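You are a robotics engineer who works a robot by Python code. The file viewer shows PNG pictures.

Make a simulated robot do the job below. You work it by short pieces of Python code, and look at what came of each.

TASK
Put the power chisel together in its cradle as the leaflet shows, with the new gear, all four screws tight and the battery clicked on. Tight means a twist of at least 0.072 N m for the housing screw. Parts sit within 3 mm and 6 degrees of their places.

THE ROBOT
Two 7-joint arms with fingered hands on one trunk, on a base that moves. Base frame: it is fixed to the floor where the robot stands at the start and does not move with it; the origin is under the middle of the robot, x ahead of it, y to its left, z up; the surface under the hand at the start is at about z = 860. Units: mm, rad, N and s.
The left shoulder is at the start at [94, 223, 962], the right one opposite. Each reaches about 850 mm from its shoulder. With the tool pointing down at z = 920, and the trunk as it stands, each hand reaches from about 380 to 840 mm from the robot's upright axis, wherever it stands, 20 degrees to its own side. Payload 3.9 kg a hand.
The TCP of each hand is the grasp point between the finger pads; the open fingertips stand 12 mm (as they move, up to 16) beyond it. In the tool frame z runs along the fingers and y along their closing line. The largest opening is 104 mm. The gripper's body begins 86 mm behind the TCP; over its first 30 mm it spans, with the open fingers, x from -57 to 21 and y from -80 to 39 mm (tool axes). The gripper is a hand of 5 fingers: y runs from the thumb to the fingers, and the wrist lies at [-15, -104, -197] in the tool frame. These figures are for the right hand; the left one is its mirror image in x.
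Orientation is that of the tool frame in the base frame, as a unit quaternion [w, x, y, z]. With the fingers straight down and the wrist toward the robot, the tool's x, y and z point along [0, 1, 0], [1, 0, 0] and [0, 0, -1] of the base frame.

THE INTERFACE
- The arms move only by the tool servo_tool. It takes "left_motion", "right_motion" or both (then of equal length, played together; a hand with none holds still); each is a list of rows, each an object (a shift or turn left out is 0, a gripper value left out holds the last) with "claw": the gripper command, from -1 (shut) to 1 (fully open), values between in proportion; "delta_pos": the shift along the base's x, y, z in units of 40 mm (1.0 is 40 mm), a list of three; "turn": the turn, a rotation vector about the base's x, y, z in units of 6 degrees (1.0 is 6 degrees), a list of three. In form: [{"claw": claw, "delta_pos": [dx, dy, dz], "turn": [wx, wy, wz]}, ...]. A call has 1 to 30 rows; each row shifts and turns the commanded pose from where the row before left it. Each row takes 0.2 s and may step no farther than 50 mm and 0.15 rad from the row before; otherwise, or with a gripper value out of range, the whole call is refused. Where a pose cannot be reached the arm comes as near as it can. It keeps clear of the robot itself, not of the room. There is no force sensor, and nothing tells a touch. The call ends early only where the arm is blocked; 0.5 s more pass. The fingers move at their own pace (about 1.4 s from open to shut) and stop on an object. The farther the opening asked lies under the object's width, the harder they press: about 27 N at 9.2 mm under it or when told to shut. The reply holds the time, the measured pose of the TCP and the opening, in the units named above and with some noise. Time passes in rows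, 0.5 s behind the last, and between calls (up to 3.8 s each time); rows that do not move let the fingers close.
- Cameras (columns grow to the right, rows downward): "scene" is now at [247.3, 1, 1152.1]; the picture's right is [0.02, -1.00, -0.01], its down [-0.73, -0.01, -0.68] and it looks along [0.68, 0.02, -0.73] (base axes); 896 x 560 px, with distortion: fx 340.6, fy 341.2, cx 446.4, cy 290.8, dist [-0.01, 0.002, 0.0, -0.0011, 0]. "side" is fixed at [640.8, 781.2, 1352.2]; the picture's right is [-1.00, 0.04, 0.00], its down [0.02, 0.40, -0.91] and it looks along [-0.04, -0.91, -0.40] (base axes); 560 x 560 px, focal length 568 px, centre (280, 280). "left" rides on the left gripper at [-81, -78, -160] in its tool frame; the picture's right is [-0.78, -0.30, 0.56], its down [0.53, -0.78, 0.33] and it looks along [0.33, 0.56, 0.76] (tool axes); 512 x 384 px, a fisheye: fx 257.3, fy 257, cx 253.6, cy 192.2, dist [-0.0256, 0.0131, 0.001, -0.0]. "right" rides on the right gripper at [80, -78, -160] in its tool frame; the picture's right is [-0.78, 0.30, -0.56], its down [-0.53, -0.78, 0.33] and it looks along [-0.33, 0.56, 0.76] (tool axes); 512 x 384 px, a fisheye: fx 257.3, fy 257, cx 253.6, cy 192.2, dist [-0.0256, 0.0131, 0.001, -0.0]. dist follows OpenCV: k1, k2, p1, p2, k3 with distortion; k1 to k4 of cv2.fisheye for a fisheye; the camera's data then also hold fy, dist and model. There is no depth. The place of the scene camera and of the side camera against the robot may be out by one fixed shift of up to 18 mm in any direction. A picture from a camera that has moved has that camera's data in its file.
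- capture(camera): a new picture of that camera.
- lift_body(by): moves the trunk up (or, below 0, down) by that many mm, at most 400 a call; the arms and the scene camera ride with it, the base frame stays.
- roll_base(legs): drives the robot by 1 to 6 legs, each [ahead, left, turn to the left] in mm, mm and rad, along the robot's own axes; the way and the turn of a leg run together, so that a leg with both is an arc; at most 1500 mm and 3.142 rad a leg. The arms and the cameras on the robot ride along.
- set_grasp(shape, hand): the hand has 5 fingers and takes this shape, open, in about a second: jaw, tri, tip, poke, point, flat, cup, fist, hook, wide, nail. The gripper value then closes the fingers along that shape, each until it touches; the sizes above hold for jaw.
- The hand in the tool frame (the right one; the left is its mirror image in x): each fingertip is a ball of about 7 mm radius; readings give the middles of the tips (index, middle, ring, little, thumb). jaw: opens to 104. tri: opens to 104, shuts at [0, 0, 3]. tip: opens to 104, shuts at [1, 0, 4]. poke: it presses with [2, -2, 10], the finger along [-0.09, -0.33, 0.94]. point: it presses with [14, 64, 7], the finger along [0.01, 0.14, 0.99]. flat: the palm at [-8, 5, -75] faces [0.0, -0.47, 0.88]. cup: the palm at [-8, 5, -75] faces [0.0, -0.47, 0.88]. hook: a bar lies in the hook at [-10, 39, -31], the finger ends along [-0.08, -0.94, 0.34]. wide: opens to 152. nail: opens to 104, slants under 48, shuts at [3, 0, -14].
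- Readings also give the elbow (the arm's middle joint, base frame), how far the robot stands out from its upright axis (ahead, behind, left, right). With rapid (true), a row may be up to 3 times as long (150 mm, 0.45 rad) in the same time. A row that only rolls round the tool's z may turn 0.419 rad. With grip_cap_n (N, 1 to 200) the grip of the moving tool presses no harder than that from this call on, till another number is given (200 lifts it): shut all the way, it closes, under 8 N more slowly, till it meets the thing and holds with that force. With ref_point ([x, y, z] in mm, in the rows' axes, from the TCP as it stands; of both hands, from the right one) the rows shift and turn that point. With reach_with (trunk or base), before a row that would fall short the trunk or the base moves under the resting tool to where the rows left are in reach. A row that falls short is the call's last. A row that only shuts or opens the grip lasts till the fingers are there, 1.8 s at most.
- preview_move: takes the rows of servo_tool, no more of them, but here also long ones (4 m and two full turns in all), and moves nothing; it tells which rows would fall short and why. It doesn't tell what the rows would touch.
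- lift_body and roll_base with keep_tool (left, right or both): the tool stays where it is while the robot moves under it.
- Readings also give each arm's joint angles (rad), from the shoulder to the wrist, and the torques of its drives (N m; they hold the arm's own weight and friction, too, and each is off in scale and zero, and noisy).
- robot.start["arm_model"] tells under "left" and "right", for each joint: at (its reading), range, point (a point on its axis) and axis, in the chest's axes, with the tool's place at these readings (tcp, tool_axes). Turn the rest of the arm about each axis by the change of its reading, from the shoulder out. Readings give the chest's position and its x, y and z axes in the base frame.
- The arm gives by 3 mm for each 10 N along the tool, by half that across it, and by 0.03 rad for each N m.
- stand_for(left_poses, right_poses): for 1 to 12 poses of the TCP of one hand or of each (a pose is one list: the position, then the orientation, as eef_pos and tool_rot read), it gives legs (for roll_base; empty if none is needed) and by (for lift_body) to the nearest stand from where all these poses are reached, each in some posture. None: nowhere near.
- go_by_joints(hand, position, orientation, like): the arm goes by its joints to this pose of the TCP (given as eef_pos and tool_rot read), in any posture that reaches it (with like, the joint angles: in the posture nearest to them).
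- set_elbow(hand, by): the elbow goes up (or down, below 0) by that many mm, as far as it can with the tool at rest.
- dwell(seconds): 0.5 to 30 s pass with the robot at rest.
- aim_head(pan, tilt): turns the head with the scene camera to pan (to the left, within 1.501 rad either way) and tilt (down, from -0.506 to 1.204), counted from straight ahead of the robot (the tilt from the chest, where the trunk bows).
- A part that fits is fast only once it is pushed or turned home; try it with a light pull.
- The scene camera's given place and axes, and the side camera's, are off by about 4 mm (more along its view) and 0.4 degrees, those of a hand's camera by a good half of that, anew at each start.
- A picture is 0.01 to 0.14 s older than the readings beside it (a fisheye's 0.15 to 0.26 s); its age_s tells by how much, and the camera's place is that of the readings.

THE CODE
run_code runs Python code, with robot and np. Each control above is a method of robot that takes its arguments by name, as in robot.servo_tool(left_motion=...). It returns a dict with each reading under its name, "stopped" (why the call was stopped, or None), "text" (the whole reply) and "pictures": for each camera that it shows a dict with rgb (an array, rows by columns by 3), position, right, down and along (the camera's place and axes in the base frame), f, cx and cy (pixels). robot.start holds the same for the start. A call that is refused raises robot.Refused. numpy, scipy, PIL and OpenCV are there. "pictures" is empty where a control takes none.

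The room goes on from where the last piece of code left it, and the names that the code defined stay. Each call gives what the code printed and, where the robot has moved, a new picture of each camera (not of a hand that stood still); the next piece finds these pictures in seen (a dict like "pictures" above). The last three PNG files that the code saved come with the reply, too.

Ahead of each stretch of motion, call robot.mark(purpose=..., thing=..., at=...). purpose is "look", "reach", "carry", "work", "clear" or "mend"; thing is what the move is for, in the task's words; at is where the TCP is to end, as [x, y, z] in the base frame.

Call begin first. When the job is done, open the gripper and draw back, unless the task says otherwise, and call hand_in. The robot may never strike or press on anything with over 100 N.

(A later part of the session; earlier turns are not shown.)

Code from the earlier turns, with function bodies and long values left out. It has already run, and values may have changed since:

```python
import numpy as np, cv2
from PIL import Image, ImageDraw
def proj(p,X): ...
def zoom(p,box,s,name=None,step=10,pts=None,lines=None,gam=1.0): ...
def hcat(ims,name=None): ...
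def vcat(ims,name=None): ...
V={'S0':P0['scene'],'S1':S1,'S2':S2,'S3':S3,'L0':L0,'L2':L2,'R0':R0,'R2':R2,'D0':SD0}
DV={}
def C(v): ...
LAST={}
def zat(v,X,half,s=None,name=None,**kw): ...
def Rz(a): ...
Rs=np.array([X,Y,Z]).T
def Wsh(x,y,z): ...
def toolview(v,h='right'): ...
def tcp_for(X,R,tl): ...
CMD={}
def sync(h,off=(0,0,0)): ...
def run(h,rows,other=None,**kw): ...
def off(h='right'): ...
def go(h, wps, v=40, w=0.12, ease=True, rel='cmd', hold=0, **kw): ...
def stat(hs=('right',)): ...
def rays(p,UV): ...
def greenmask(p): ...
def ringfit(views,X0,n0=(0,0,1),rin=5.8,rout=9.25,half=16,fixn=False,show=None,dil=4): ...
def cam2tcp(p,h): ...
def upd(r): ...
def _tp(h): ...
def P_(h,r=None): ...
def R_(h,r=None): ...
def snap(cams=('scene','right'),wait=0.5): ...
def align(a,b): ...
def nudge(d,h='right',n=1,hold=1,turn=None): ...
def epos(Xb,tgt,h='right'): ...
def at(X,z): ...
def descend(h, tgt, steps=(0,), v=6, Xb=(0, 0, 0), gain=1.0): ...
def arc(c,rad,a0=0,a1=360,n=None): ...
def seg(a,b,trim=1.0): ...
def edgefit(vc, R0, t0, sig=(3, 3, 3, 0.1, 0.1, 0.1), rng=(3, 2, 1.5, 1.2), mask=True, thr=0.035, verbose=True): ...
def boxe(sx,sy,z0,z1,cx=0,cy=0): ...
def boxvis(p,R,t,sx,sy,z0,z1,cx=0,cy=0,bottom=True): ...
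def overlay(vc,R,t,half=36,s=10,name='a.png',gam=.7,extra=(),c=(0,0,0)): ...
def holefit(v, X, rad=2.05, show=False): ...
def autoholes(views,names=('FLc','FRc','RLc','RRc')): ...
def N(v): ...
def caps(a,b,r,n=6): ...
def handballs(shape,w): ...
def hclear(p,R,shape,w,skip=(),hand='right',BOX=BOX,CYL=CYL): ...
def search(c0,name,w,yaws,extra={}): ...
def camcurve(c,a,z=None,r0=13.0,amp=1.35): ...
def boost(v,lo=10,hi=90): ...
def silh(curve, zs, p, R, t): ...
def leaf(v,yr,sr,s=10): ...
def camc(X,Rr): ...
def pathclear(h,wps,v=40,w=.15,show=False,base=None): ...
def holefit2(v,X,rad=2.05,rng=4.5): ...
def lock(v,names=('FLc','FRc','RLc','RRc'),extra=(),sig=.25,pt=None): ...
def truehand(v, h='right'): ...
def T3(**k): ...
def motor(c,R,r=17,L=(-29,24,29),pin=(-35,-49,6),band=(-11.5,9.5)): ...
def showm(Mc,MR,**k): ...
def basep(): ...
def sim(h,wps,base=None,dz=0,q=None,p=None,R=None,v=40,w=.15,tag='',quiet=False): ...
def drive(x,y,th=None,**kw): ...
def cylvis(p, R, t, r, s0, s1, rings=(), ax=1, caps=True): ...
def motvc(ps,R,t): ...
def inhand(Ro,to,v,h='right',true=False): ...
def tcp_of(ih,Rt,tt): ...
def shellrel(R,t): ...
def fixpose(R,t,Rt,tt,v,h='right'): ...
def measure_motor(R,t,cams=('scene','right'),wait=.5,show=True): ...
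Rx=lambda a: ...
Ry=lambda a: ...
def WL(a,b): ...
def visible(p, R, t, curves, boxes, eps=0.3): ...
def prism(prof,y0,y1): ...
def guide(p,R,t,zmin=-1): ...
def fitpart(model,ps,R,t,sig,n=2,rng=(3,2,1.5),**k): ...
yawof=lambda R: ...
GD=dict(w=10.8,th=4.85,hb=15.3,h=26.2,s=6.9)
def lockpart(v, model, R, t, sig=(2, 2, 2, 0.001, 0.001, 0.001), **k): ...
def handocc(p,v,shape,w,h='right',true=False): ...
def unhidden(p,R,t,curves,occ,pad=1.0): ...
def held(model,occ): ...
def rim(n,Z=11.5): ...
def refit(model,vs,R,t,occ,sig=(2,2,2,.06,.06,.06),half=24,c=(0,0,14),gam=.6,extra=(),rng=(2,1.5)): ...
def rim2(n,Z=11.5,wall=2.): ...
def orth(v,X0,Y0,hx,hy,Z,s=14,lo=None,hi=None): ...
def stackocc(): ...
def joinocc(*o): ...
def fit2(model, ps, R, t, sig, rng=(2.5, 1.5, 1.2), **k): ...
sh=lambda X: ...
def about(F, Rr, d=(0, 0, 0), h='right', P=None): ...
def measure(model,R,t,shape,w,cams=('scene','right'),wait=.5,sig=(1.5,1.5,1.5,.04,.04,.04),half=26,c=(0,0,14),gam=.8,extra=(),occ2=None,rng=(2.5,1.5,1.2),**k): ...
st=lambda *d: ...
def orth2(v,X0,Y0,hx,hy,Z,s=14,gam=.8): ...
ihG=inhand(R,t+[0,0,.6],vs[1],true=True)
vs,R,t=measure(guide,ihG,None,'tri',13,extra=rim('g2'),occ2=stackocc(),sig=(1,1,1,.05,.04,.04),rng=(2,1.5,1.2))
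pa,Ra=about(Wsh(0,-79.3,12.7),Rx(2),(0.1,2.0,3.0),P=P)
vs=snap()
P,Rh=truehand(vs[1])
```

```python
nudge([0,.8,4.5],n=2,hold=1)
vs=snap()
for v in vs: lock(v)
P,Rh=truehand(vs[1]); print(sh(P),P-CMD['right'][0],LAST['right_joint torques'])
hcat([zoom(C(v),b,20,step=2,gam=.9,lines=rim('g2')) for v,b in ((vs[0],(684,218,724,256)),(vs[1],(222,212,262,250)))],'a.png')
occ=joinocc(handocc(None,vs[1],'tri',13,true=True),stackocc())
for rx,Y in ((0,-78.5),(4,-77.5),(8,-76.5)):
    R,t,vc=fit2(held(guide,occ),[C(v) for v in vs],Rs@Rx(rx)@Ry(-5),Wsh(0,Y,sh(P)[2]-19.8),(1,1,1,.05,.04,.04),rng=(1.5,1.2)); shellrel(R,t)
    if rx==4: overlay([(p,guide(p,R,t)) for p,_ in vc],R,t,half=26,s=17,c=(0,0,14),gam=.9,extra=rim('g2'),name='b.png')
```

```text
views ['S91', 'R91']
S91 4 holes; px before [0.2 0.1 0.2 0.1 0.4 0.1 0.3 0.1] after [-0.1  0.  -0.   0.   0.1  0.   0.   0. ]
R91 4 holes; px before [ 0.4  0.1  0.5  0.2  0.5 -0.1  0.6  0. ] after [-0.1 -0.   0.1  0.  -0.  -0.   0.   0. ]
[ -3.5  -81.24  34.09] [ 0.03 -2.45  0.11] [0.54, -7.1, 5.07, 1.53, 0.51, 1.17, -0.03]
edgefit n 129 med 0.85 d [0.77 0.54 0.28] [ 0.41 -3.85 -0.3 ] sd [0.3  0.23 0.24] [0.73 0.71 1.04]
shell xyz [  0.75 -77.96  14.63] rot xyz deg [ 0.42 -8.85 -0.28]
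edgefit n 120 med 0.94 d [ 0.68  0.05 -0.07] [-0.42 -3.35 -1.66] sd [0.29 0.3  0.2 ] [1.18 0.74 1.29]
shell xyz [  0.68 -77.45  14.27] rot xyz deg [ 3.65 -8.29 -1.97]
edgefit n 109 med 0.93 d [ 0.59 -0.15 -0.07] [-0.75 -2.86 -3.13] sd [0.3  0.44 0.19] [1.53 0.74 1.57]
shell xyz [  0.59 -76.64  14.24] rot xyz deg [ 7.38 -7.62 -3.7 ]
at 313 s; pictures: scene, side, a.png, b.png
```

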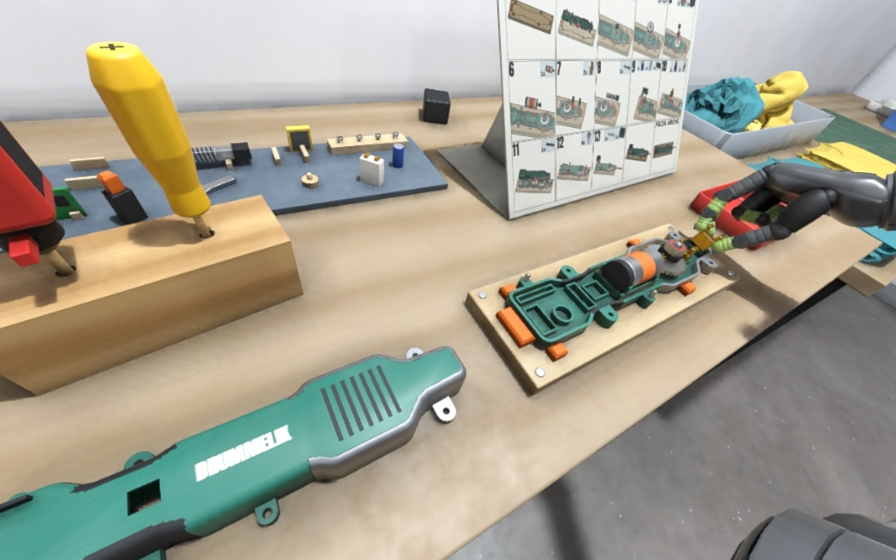

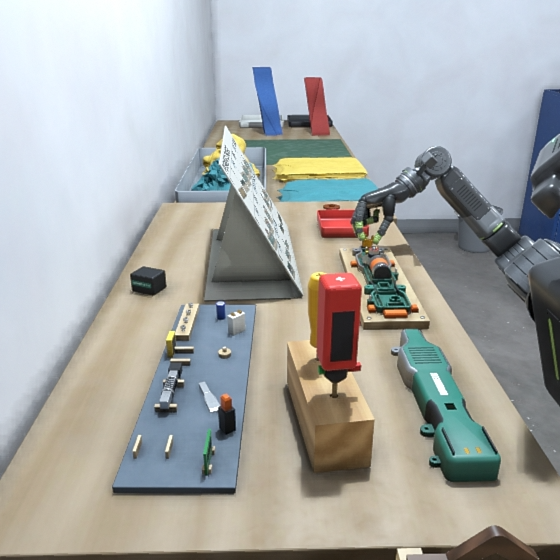

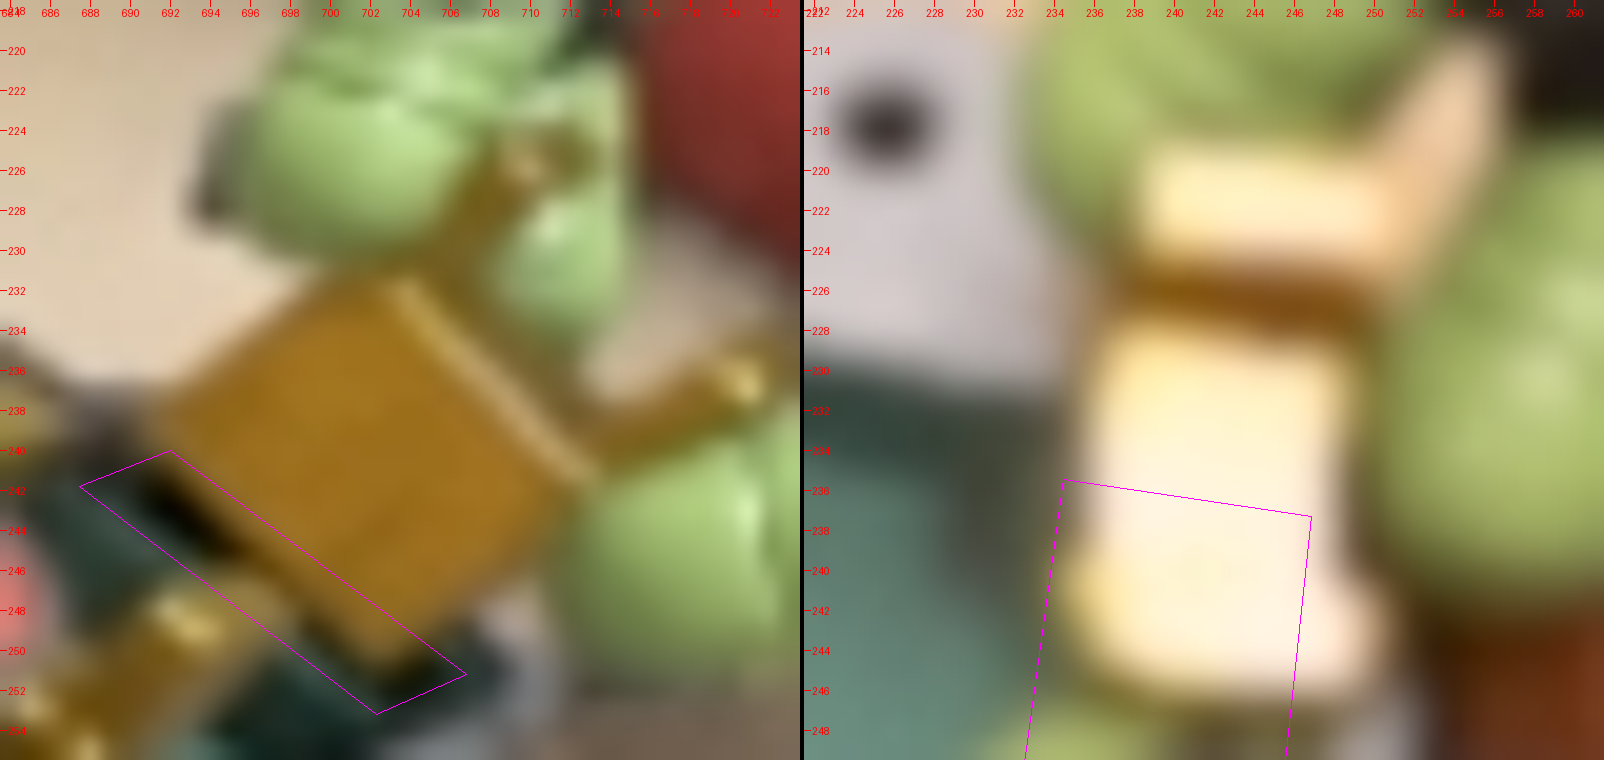

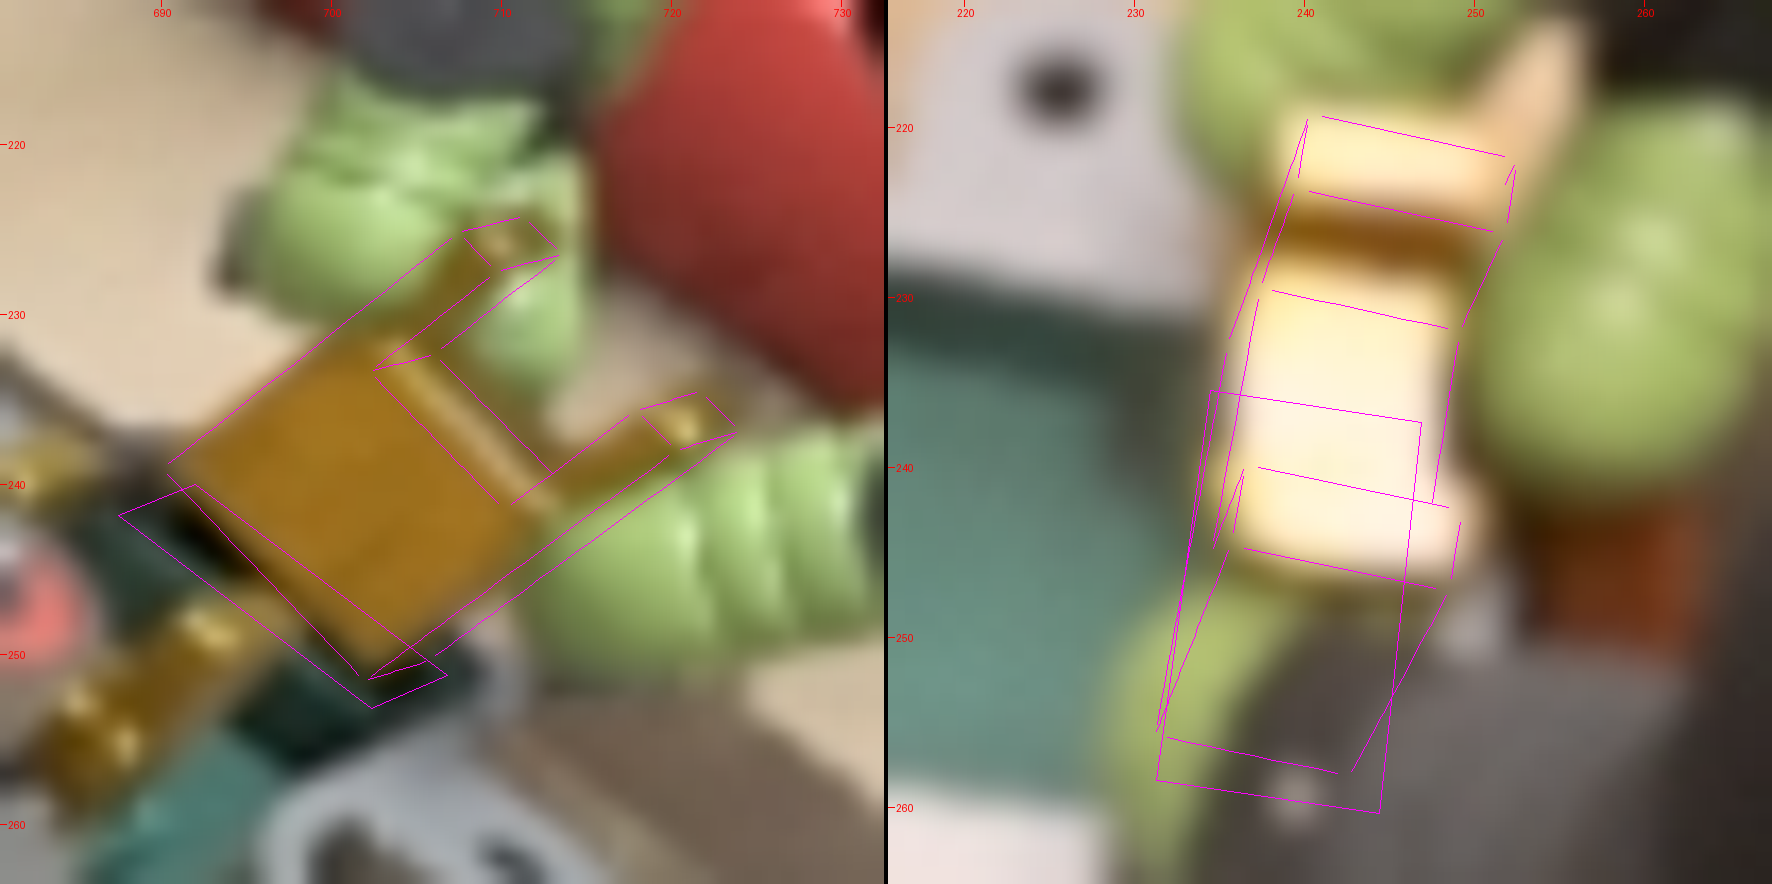

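```python
Rm_=Rs@Rz(.5)@Rx(1)@Ry(-8); tm_=Wsh(.7,-78.2,15.2)
p,Rp=fixpose(Rm_,tm_,Rs@Rx(5)@Ry(-5),Wsh(.2,-76.8,15.0),vs[1]); print(p-CMD['right'][0])
go('right',[(p,Rp)],v=2,w=.05,ease=False,hold=1)
run('right',[st(0,0,-1.6),st(0,0,-1.6),st(0,0,0)])
vs=snap()
for v in vs: lock(v)
P,Rh=truehand(vs[1]); print(sh(P),P-CMD['right'][0],LAST['right_joint torques'])
hcat([zoom(C(v),b,20,step=2,gam=.9,lines=rim('g2')) for v,b in ((vs[0],(682,220,722,258)),(vs[1],(222,212,262,250)))],'a.png')
```

```text
[ 0.47  0.1  -0.26]
rows 2 err [-0.09 -2.51  0.95] [ 0.02 -0.18 -0.21] meas-cmd [-0.09 -2.51  0.95] [ 0.02 -0.18 -0.21]
views ['S92', 'R92']
S92 4 holes; px before [ 0.1  0.1  0.2  0.1  0.3 -0.   0.3  0.1] after [-0.1  0.   0.   0.   0.1 -0.1  0.1  0. ]
R92 4 holes; px before [0.9 0.6 0.8 0.5 0.5 0.3 0.7 0.3] after [ 0.   0.1 -0.  -0.  -0.1 -0.1  0.1  0. ]
[ -3.93 -80.62  31.92] [-0.86 -1.92  1.4 ] [0.86, -7.13, 5.41, 1.72, 0.56, 1.06, 0.0]
at 315 s; pictures: scene, right, side, a.png
```

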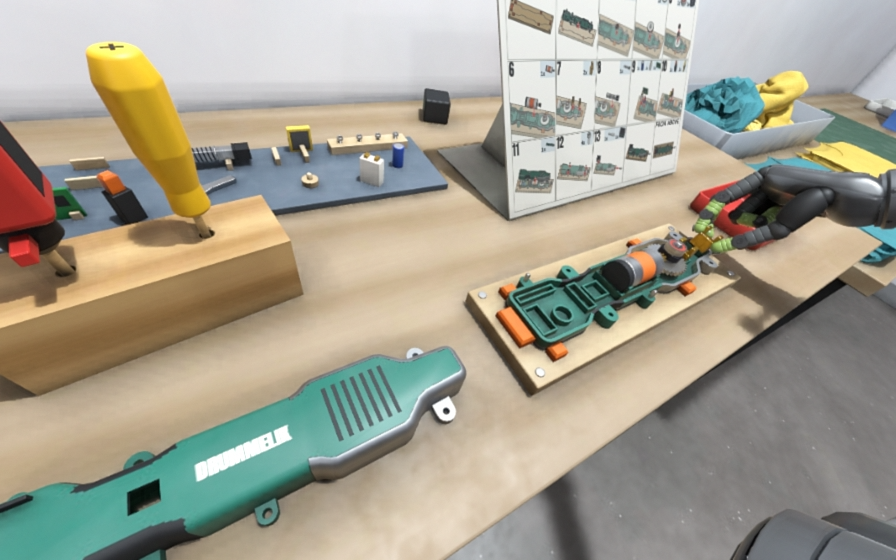

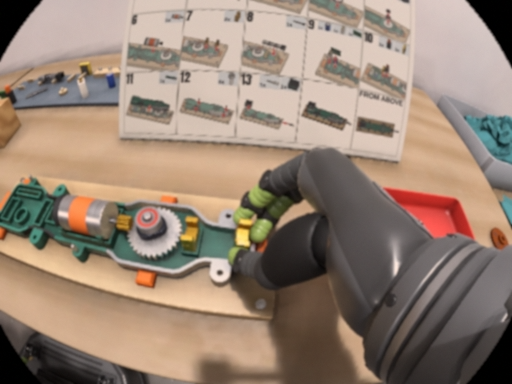

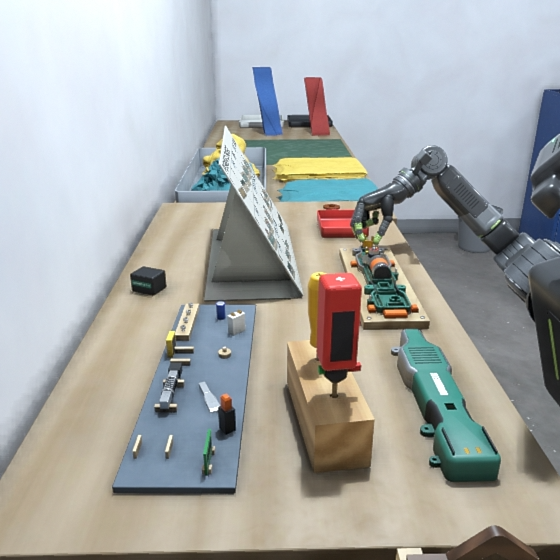

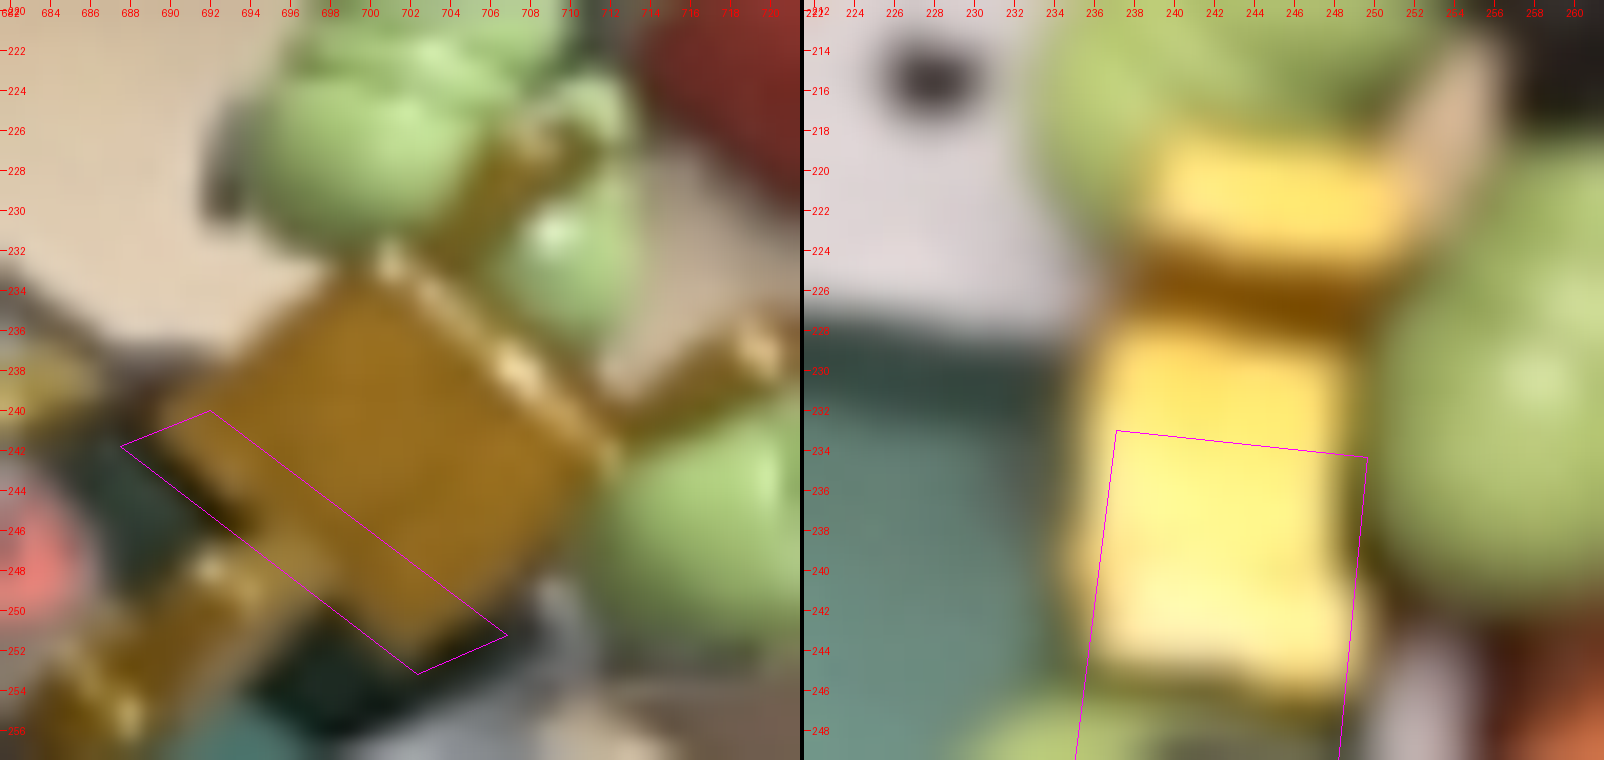

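```python
run('right',[st(0,0,-1.2),st(0,0,0),st(-.5,-1.3,0),st(0,0,0),st(0,0,-1),st(0,0,-1),st(0,0,0)])
vs=snap()
for v in vs: lock(v)
P,Rh=truehand(vs[1]); print(sh(P),P-CMD['right'][0],LAST['right_joint torques'])
hcat([zoom(C(v),b,20,step=2,gam=.9,lines=rim('g2')) for v,b in ((vs[0],(682,220,722,258)),(vs[1],(222,212,262,250)))],'a.png')
```

```text
views ['S93', 'R93']
S93 4 holes; px before [0.2 0.1 0.2 0.1 0.3 0.1 0.2 0.1] after [-0.1 -0.   0.   0.   0.1 -0.   0.   0. ]
R93 4 holes; px before [0.3 0.9 0.2 1.  0.2 0.7 0.1 0.9] after [ 0.  -0.  -0.   0.  -0.  -0.1 -0.   0.1]
[ -4.01 -82.36  29.81] [-0.47 -2.35  2.49] [0.08, -6.77, 4.09, 1.83, 0.35, 0.32, -0.16]
at 317 s; pictures: scene, side, a.png
```

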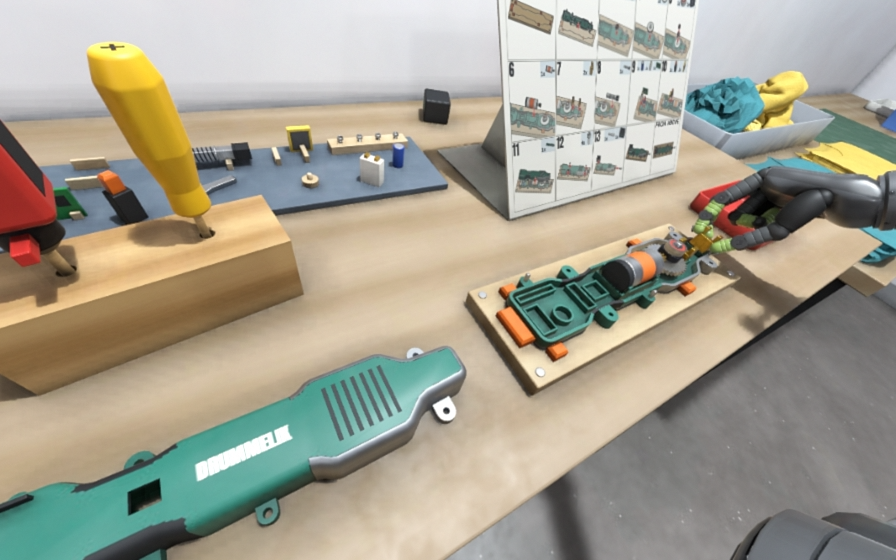

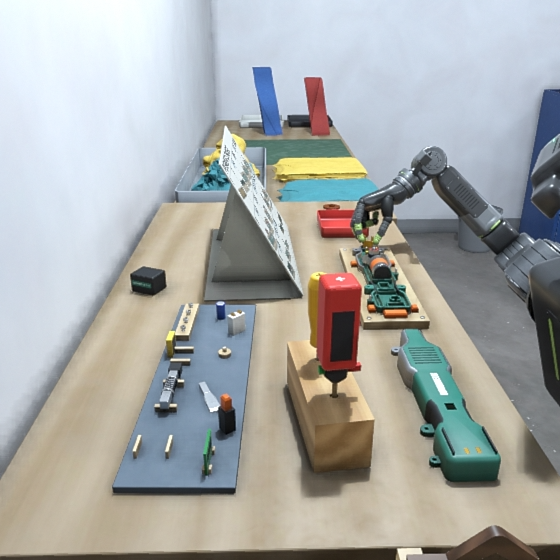

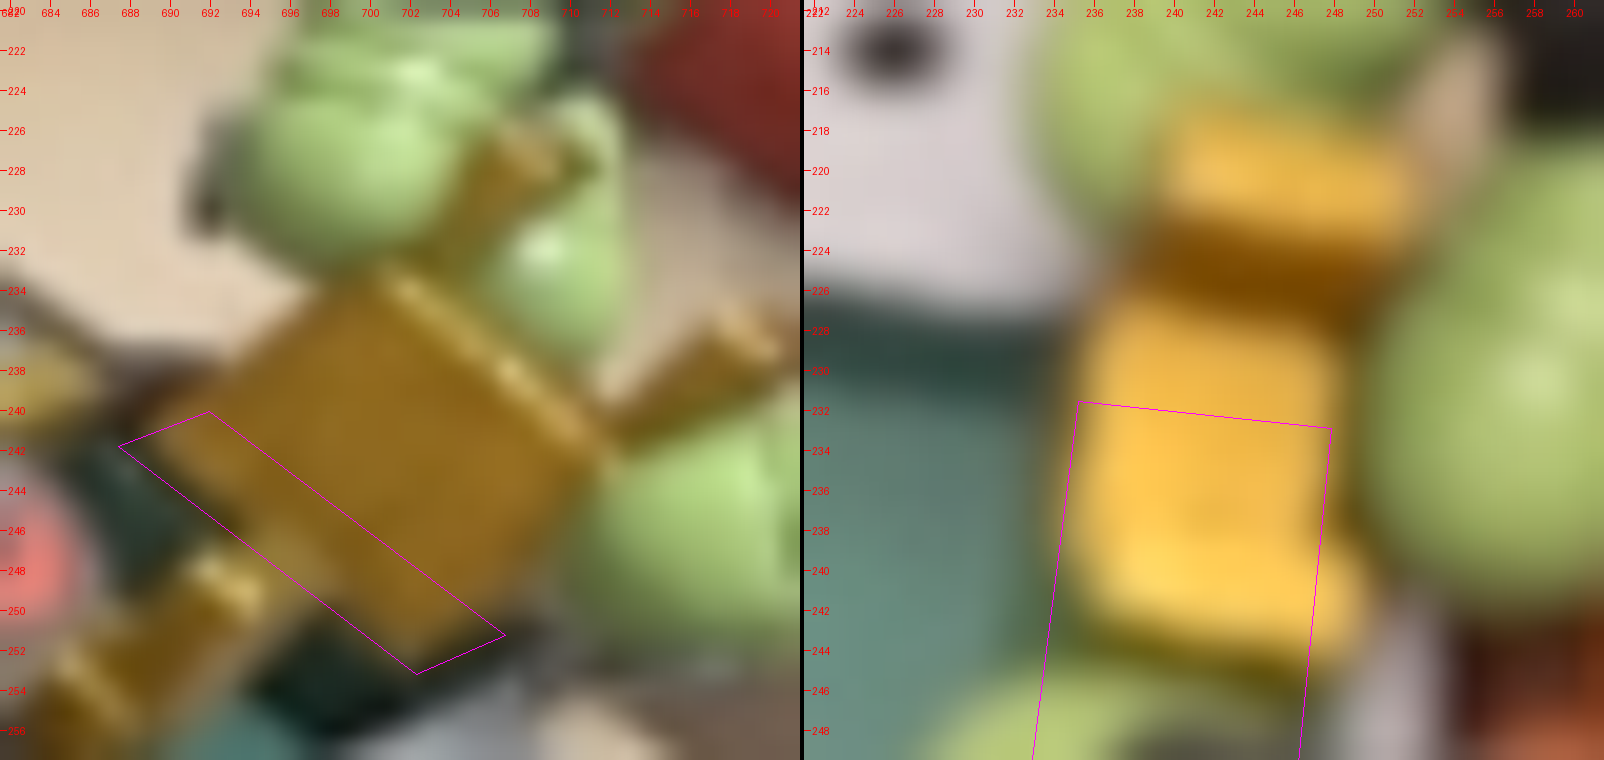

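```python
import inspect
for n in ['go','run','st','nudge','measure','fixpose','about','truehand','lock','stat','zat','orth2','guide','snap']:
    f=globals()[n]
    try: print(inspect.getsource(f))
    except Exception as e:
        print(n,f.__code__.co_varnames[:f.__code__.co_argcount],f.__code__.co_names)
print(GD)
a=zat('S93',Wsh(0,-78,20),28,s=12)
b=zat('R93',Wsh(0,-78,20),36,s=9)
hcat([a,b],'a.png')
```

```text
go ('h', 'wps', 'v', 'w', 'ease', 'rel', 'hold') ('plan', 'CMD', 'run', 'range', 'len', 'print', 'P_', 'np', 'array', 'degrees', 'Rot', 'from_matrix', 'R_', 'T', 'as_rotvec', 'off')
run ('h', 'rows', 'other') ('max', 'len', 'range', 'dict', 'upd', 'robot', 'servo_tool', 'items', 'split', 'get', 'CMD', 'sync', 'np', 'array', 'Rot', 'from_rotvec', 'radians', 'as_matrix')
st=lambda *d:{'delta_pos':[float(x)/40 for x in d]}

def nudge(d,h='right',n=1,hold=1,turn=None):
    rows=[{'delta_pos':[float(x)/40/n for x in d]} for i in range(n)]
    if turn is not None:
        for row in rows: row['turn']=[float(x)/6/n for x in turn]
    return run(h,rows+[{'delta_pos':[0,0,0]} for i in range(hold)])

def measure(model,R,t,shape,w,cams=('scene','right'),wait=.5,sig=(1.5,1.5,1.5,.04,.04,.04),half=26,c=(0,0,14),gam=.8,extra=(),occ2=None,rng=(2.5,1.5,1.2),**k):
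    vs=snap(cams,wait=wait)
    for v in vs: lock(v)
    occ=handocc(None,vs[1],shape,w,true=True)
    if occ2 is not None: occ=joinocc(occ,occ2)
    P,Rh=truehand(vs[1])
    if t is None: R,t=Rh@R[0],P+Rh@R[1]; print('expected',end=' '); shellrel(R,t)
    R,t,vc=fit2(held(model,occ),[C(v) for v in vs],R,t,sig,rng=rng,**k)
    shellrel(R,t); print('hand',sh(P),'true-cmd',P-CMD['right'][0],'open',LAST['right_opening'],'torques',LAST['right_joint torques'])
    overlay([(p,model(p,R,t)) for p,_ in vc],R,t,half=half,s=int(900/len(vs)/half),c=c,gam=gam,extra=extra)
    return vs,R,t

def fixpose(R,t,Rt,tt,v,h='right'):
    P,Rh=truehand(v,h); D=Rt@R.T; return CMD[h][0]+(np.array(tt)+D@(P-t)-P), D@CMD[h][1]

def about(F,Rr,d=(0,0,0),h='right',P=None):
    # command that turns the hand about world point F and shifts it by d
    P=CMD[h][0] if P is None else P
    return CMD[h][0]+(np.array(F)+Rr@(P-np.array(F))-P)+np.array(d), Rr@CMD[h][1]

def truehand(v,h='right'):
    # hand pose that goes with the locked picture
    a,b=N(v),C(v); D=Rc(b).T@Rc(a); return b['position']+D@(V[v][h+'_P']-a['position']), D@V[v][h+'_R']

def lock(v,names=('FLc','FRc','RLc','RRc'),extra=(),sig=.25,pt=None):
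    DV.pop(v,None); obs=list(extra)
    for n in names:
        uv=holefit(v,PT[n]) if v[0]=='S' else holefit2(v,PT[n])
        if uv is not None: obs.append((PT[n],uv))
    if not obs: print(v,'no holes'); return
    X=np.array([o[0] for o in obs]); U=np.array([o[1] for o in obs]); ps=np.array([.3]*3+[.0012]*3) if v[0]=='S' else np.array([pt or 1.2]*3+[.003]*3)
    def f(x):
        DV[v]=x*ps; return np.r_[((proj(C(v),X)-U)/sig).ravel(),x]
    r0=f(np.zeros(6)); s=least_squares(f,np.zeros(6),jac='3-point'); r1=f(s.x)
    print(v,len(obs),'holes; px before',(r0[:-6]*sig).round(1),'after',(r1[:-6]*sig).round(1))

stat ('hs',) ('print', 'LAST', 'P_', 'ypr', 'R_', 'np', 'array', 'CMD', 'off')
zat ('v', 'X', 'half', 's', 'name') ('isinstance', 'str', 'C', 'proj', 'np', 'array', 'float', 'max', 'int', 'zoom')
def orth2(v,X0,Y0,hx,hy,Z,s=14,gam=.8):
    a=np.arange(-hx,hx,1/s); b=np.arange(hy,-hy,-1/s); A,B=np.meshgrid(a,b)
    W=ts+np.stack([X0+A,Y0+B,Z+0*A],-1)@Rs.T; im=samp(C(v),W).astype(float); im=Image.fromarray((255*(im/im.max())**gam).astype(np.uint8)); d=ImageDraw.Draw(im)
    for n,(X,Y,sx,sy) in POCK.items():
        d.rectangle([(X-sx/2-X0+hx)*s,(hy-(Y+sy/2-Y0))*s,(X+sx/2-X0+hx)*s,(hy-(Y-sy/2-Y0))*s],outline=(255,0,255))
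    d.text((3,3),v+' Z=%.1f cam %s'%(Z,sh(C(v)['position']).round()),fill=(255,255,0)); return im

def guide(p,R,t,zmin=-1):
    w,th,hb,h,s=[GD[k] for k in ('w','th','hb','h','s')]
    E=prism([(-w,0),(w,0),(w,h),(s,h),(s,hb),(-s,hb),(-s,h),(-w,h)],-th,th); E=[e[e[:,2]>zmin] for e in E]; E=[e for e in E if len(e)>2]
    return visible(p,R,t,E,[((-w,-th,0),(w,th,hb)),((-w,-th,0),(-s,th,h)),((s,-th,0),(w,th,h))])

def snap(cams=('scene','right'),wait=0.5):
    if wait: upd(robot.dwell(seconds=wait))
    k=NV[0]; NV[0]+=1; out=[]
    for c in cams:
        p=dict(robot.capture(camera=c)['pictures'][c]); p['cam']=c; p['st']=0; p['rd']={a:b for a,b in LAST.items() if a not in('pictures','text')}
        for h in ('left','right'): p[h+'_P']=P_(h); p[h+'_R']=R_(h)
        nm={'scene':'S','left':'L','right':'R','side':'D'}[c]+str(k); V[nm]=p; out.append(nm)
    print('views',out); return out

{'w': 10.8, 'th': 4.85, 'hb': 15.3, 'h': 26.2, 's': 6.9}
at 317 s; pictures: a.png
```

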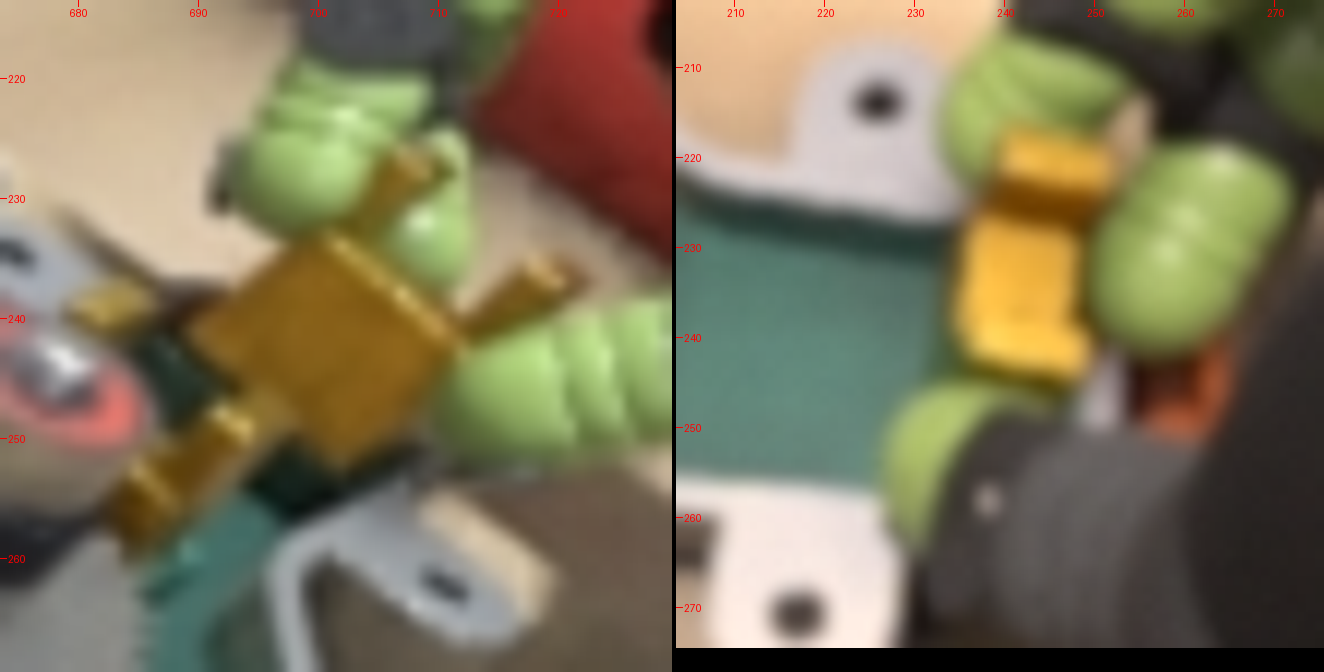

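```python
Image.fromarray(C('S93')['rgb']).resize((1344,840),Image.LANCZOS).save('a.png')
Image.fromarray(C('R93')['rgb']).resize((1024,768),Image.LANCZOS).save('b.png')
print(sorted([k for k in V if k[0]=='R'],key=lambda s:int(s[1:]) if s[1:].isdigit() else -1))
for k in sorted([k for k in V if k[0]=='R' and k[1:].isdigit()],key=lambda s:int(s[1:])):
    p=C(k); uv=proj(p,Wsh(0,-78,11.5)); 
    if 0<uv[0]<512 and 0<uv[1]<384: print(k,sh(p['position']).round(),uv.round(),'tcp',sh(V[k]['right_P']).round())
```

```text
['R0', 'R2', 'R10', 'R11', 'R12', 'R13', 'R14', 'R15', 'R16', 'R17', 'R19', 'R20', 'R21', 'R22', 'R23', 'R24', 'R25', 'R26', 'R27', 'R28', 'R29', 'R30', 'R31', 'R32', 'R33', 'R34', 'R35', 'R36', 'R37', 'R38', 'R39', 'R40', 'R41', 'R42', 'R43', 'R44', 'R45', 'R46', 'R47', 'R48', 'R49', 'R50', 'R51', 'R52', 'R53', 'R54', 'R55', 'R56', 'R57', 'R59', 'R60', 'R61', 'R62', 'R63', 'R64', 'R65', 'R66', 'R67', 'R68', 'R69', 'R70', 'R71', 'R72', 'R73', 'R74', 'R75', 'R76', 'R77', 'R78', 'R79', 'R80', 'R81', 'R82', 'R83', 'R84', 'R85', 'R86', 'R87', 'R88', 'R89', 'R90', 'R91', 'R92', 'R93']
Traceback (most recent call last):
  File "code183", line 6, in <module>
    if 0<uv[0]<512 and 0<uv[1]<384: print(k,sh(p['position']).round(),uv.round(),'tcp',sh(V[k]['right_P']).round())
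                                                                                          ~~~~^^^^^^^^^^^
KeyError: 'right_P'
at 317 s; pictures: a.png, b.png
```

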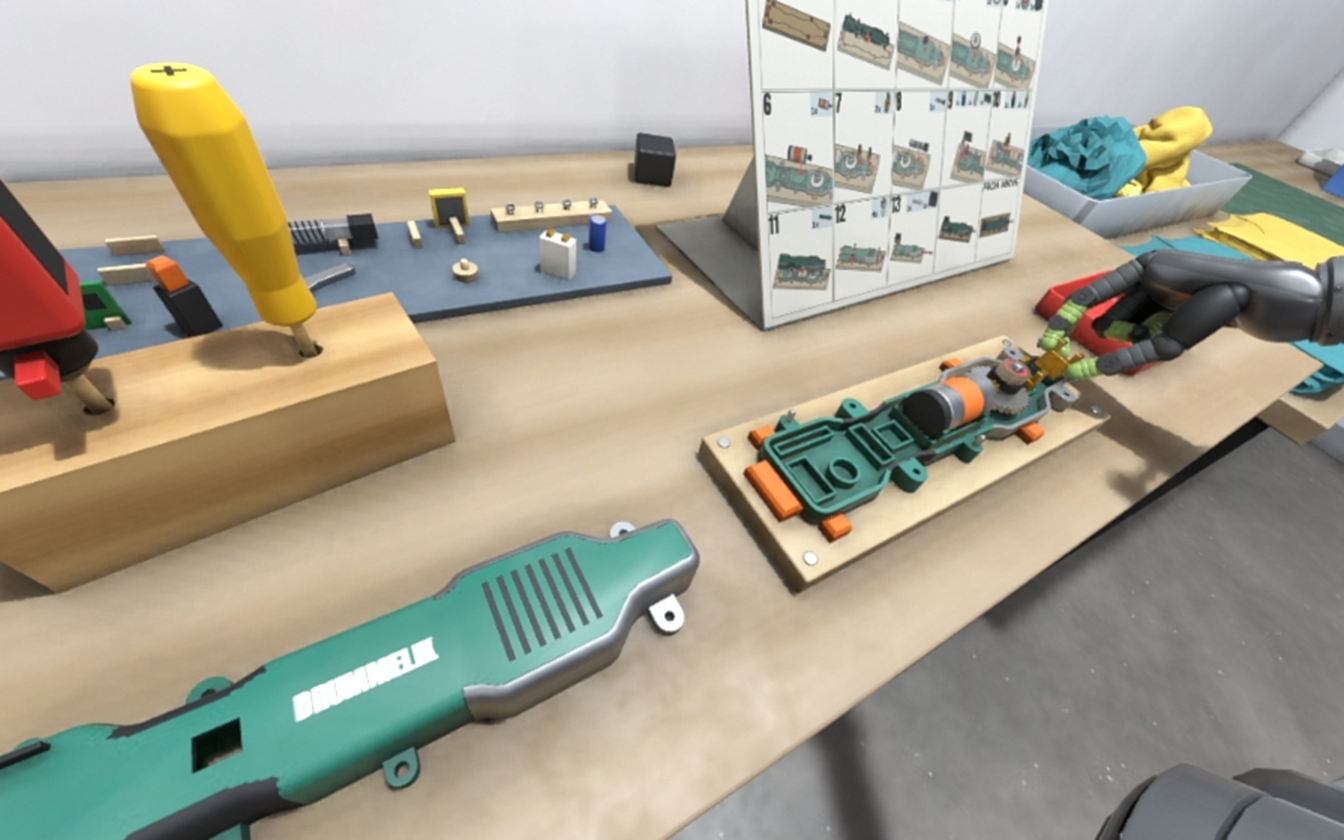

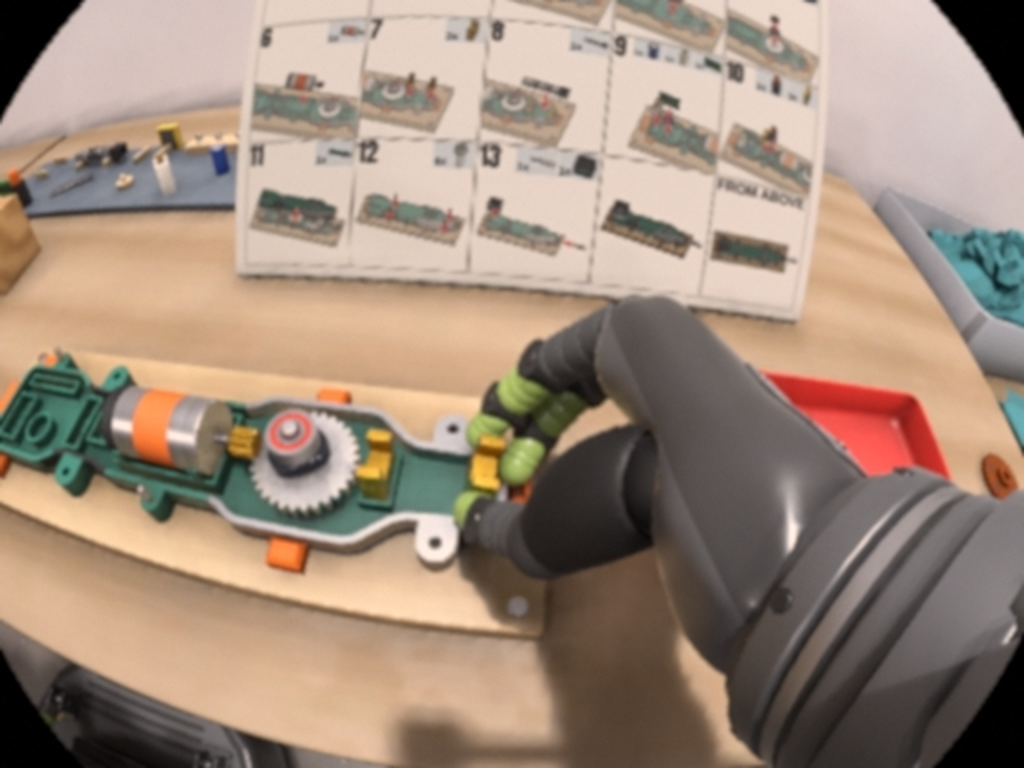

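```python
for k in sorted([k for k in V if k[0]=='R' and k[1:].isdigit()],key=lambda s:int(s[1:])):
    p=C(k); uv=proj(p,Wsh(0,-78,11.5)); 
    if 0<uv[0]<512 and 0<uv[1]<384 and np.linalg.norm(p['position']-Wsh(0,-78,11))<330: print(k,sh(p['position']).round(),uv.round(),'tcp',sh(V[k]['right_P']).round() if 'right_P' in V[k] else '', k in DV)
```

```text
R14 [ 91.  -0. 220.] [ 57. 117.] tcp [ 11. 104.  69.] True
R15 [ 85.  12. 194.] [ 64. 122.] tcp [ 1. 93. 32.] True
R16 [ 83.  13. 177.] [ 62. 114.] tcp [ 0. 93. 14.] True
R17 [-32. -82. 275.] [130. 280.] tcp [ 79. -59. 110.] False
R19 [-32. -82. 275.] [130. 279.] tcp [ 79. -59. 110.] True
R25 [-103.  -17.  232.] [251. 321.] tcp [-0. -4. 60.] True
R33 [-112.   -4.  205.] [257. 323.] tcp [ 1. -2. 40.] True
R34 [-114.   -8.  194.] [266. 327.] tcp [ 0.  1. 31.] True
R35 [-87.  31. 232.] [234. 363.] tcp [25. 35. 66.] True
R38 [-113.   -2.  218.] [250. 325.] tcp [-1.  0. 54.] True
R39 [-113.   -2.  218.] [250. 324.] tcp [-1.  0. 54.] True
R40 [-115.   -1.  207.] [259. 325.] tcp [-3.  2. 42.] False
R41 [-77.  46. 238.] [227. 378.] tcp [35. 49. 73.] False
R48 [-133.  -31.  188.] [216. 327.] tcp [ 3. -3. 44.] False
R49 [ -56. -135.  172.] [145. 287.] tcp [ 4.  2. 41.] True
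R50 [ -57. -136.  167.] [149. 289.] tcp [ 3.  1. 36.] True
R51 [ -59. -134.  173.] [146. 291.] tcp [ 2.  4. 41.] True
R54 [-135.  -29.  183.] [218. 327.] tcp [ 3. -3. 41.] True
R55 [-133.  -28.  178.] [220. 329.] tcp [ 6. -1. 38.] True
R56 [-136.  -27.  170.] [222. 331.] tcp [ 6. -1. 32.] True
R57 [-137.  -27.  209.] [195. 322.] tcp [ 5. -1. 70.] True
R64 [-70. 103. 237.] [357. 282.] tcp [ 1. 64. 54.] True
R65 [-71.  91. 224.] [371. 286.] tcp [ 2. 66. 39.] True
R66 [-72.  92. 218.] [374. 285.] tcp [ 3. 66. 34.] True
R67 [-72.  72. 218.] [387. 276.] tcp [ 0. 67. 32.] True
R68 [-72.  79. 216.] [385. 275.] tcp [ 2. 66. 31.] True
R69 [-73.  75. 215.] [387. 274.] tcp [ 2. 66. 31.] True
R70 [-71.  74. 217.] [387. 274.] tcp [ 1. 67. 31.] True
R71 [-66.  82. 266.] [369. 289.] tcp [ 7. 75. 79.] True
R74 [-94.  27. 210.] [265. 269.] tcp [  2. -35.  47.] True
R75 [-93.  31. 198.] [271. 268.] tcp [  2. -33.  35.] True
R76 [-98.  36. 192.] [272. 268.] tcp [ -1. -33.  32.] True
R77 [-88.  36. 197.] [272. 268.] tcp [  1. -33.  32.] True
R78 [-88.  37. 198.] [271. 267.] tcp [  1. -33.  32.] True
R79 [-100.   34.  189.] [274. 267.] tcp [ -1. -33.  29.] True
R80 [-89.  34. 234.] [251. 272.] tcp [  0. -31.  68.] True
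R83 [-109.  -22.  207.] [227. 252.] tcp [ -4. -80.  48.] True
R84 [-108.  -12.  191.] [231. 246.] tcp [ -3. -81.  34.] True
R85 [-109.  -10.  187.] [235. 243.] tcp [ -4. -78.  33.] True
R86 [-109.  -10.  189.] [234. 244.] tcp [ -4. -79.  34.] True
R87 [-104.  -20.  193.] [237. 244.] tcp [ -4. -78.  31.] True
R88 [-111.  -65.  200.] [237. 246.] tcp [ -4. -82.  32.] True
R89 [-111.  -65.  197.] [237. 244.] tcp [ -3. -82.  30.] True
R90 [-111.  -69.  200.] [238. 245.] tcp [ -3. -83.  32.] True
R91 [-110.  -69.  203.] [239. 248.] tcp [ -4. -81.  34.] True
R92 [-102.  -79.  206.] [242. 245.] tcp [ -4. -80.  32.] True
R93 [-102.  -81.  204.] [240. 244.] tcp [ -3. -82.  30.] True
at 317 s; pictures: none, as the robot has not moved
```

```python
ims=[orth2(v,0,-76,22,18,11.5,s=10) for v in ['R50','R56','R34','R79','R75','R83']]
vcat([hcat(ims[:3]),hcat(ims[3:])],'a.png')
ims=[orth2(v,0,-36,22,18,11.5,s=10) for v in ['R19','R56','R34','R33','R57','R93']]
vcat([hcat(ims[:3]),hcat(ims[3:])],'b.png')
```

```text
at 317 s; pictures: a.png, b.png
```

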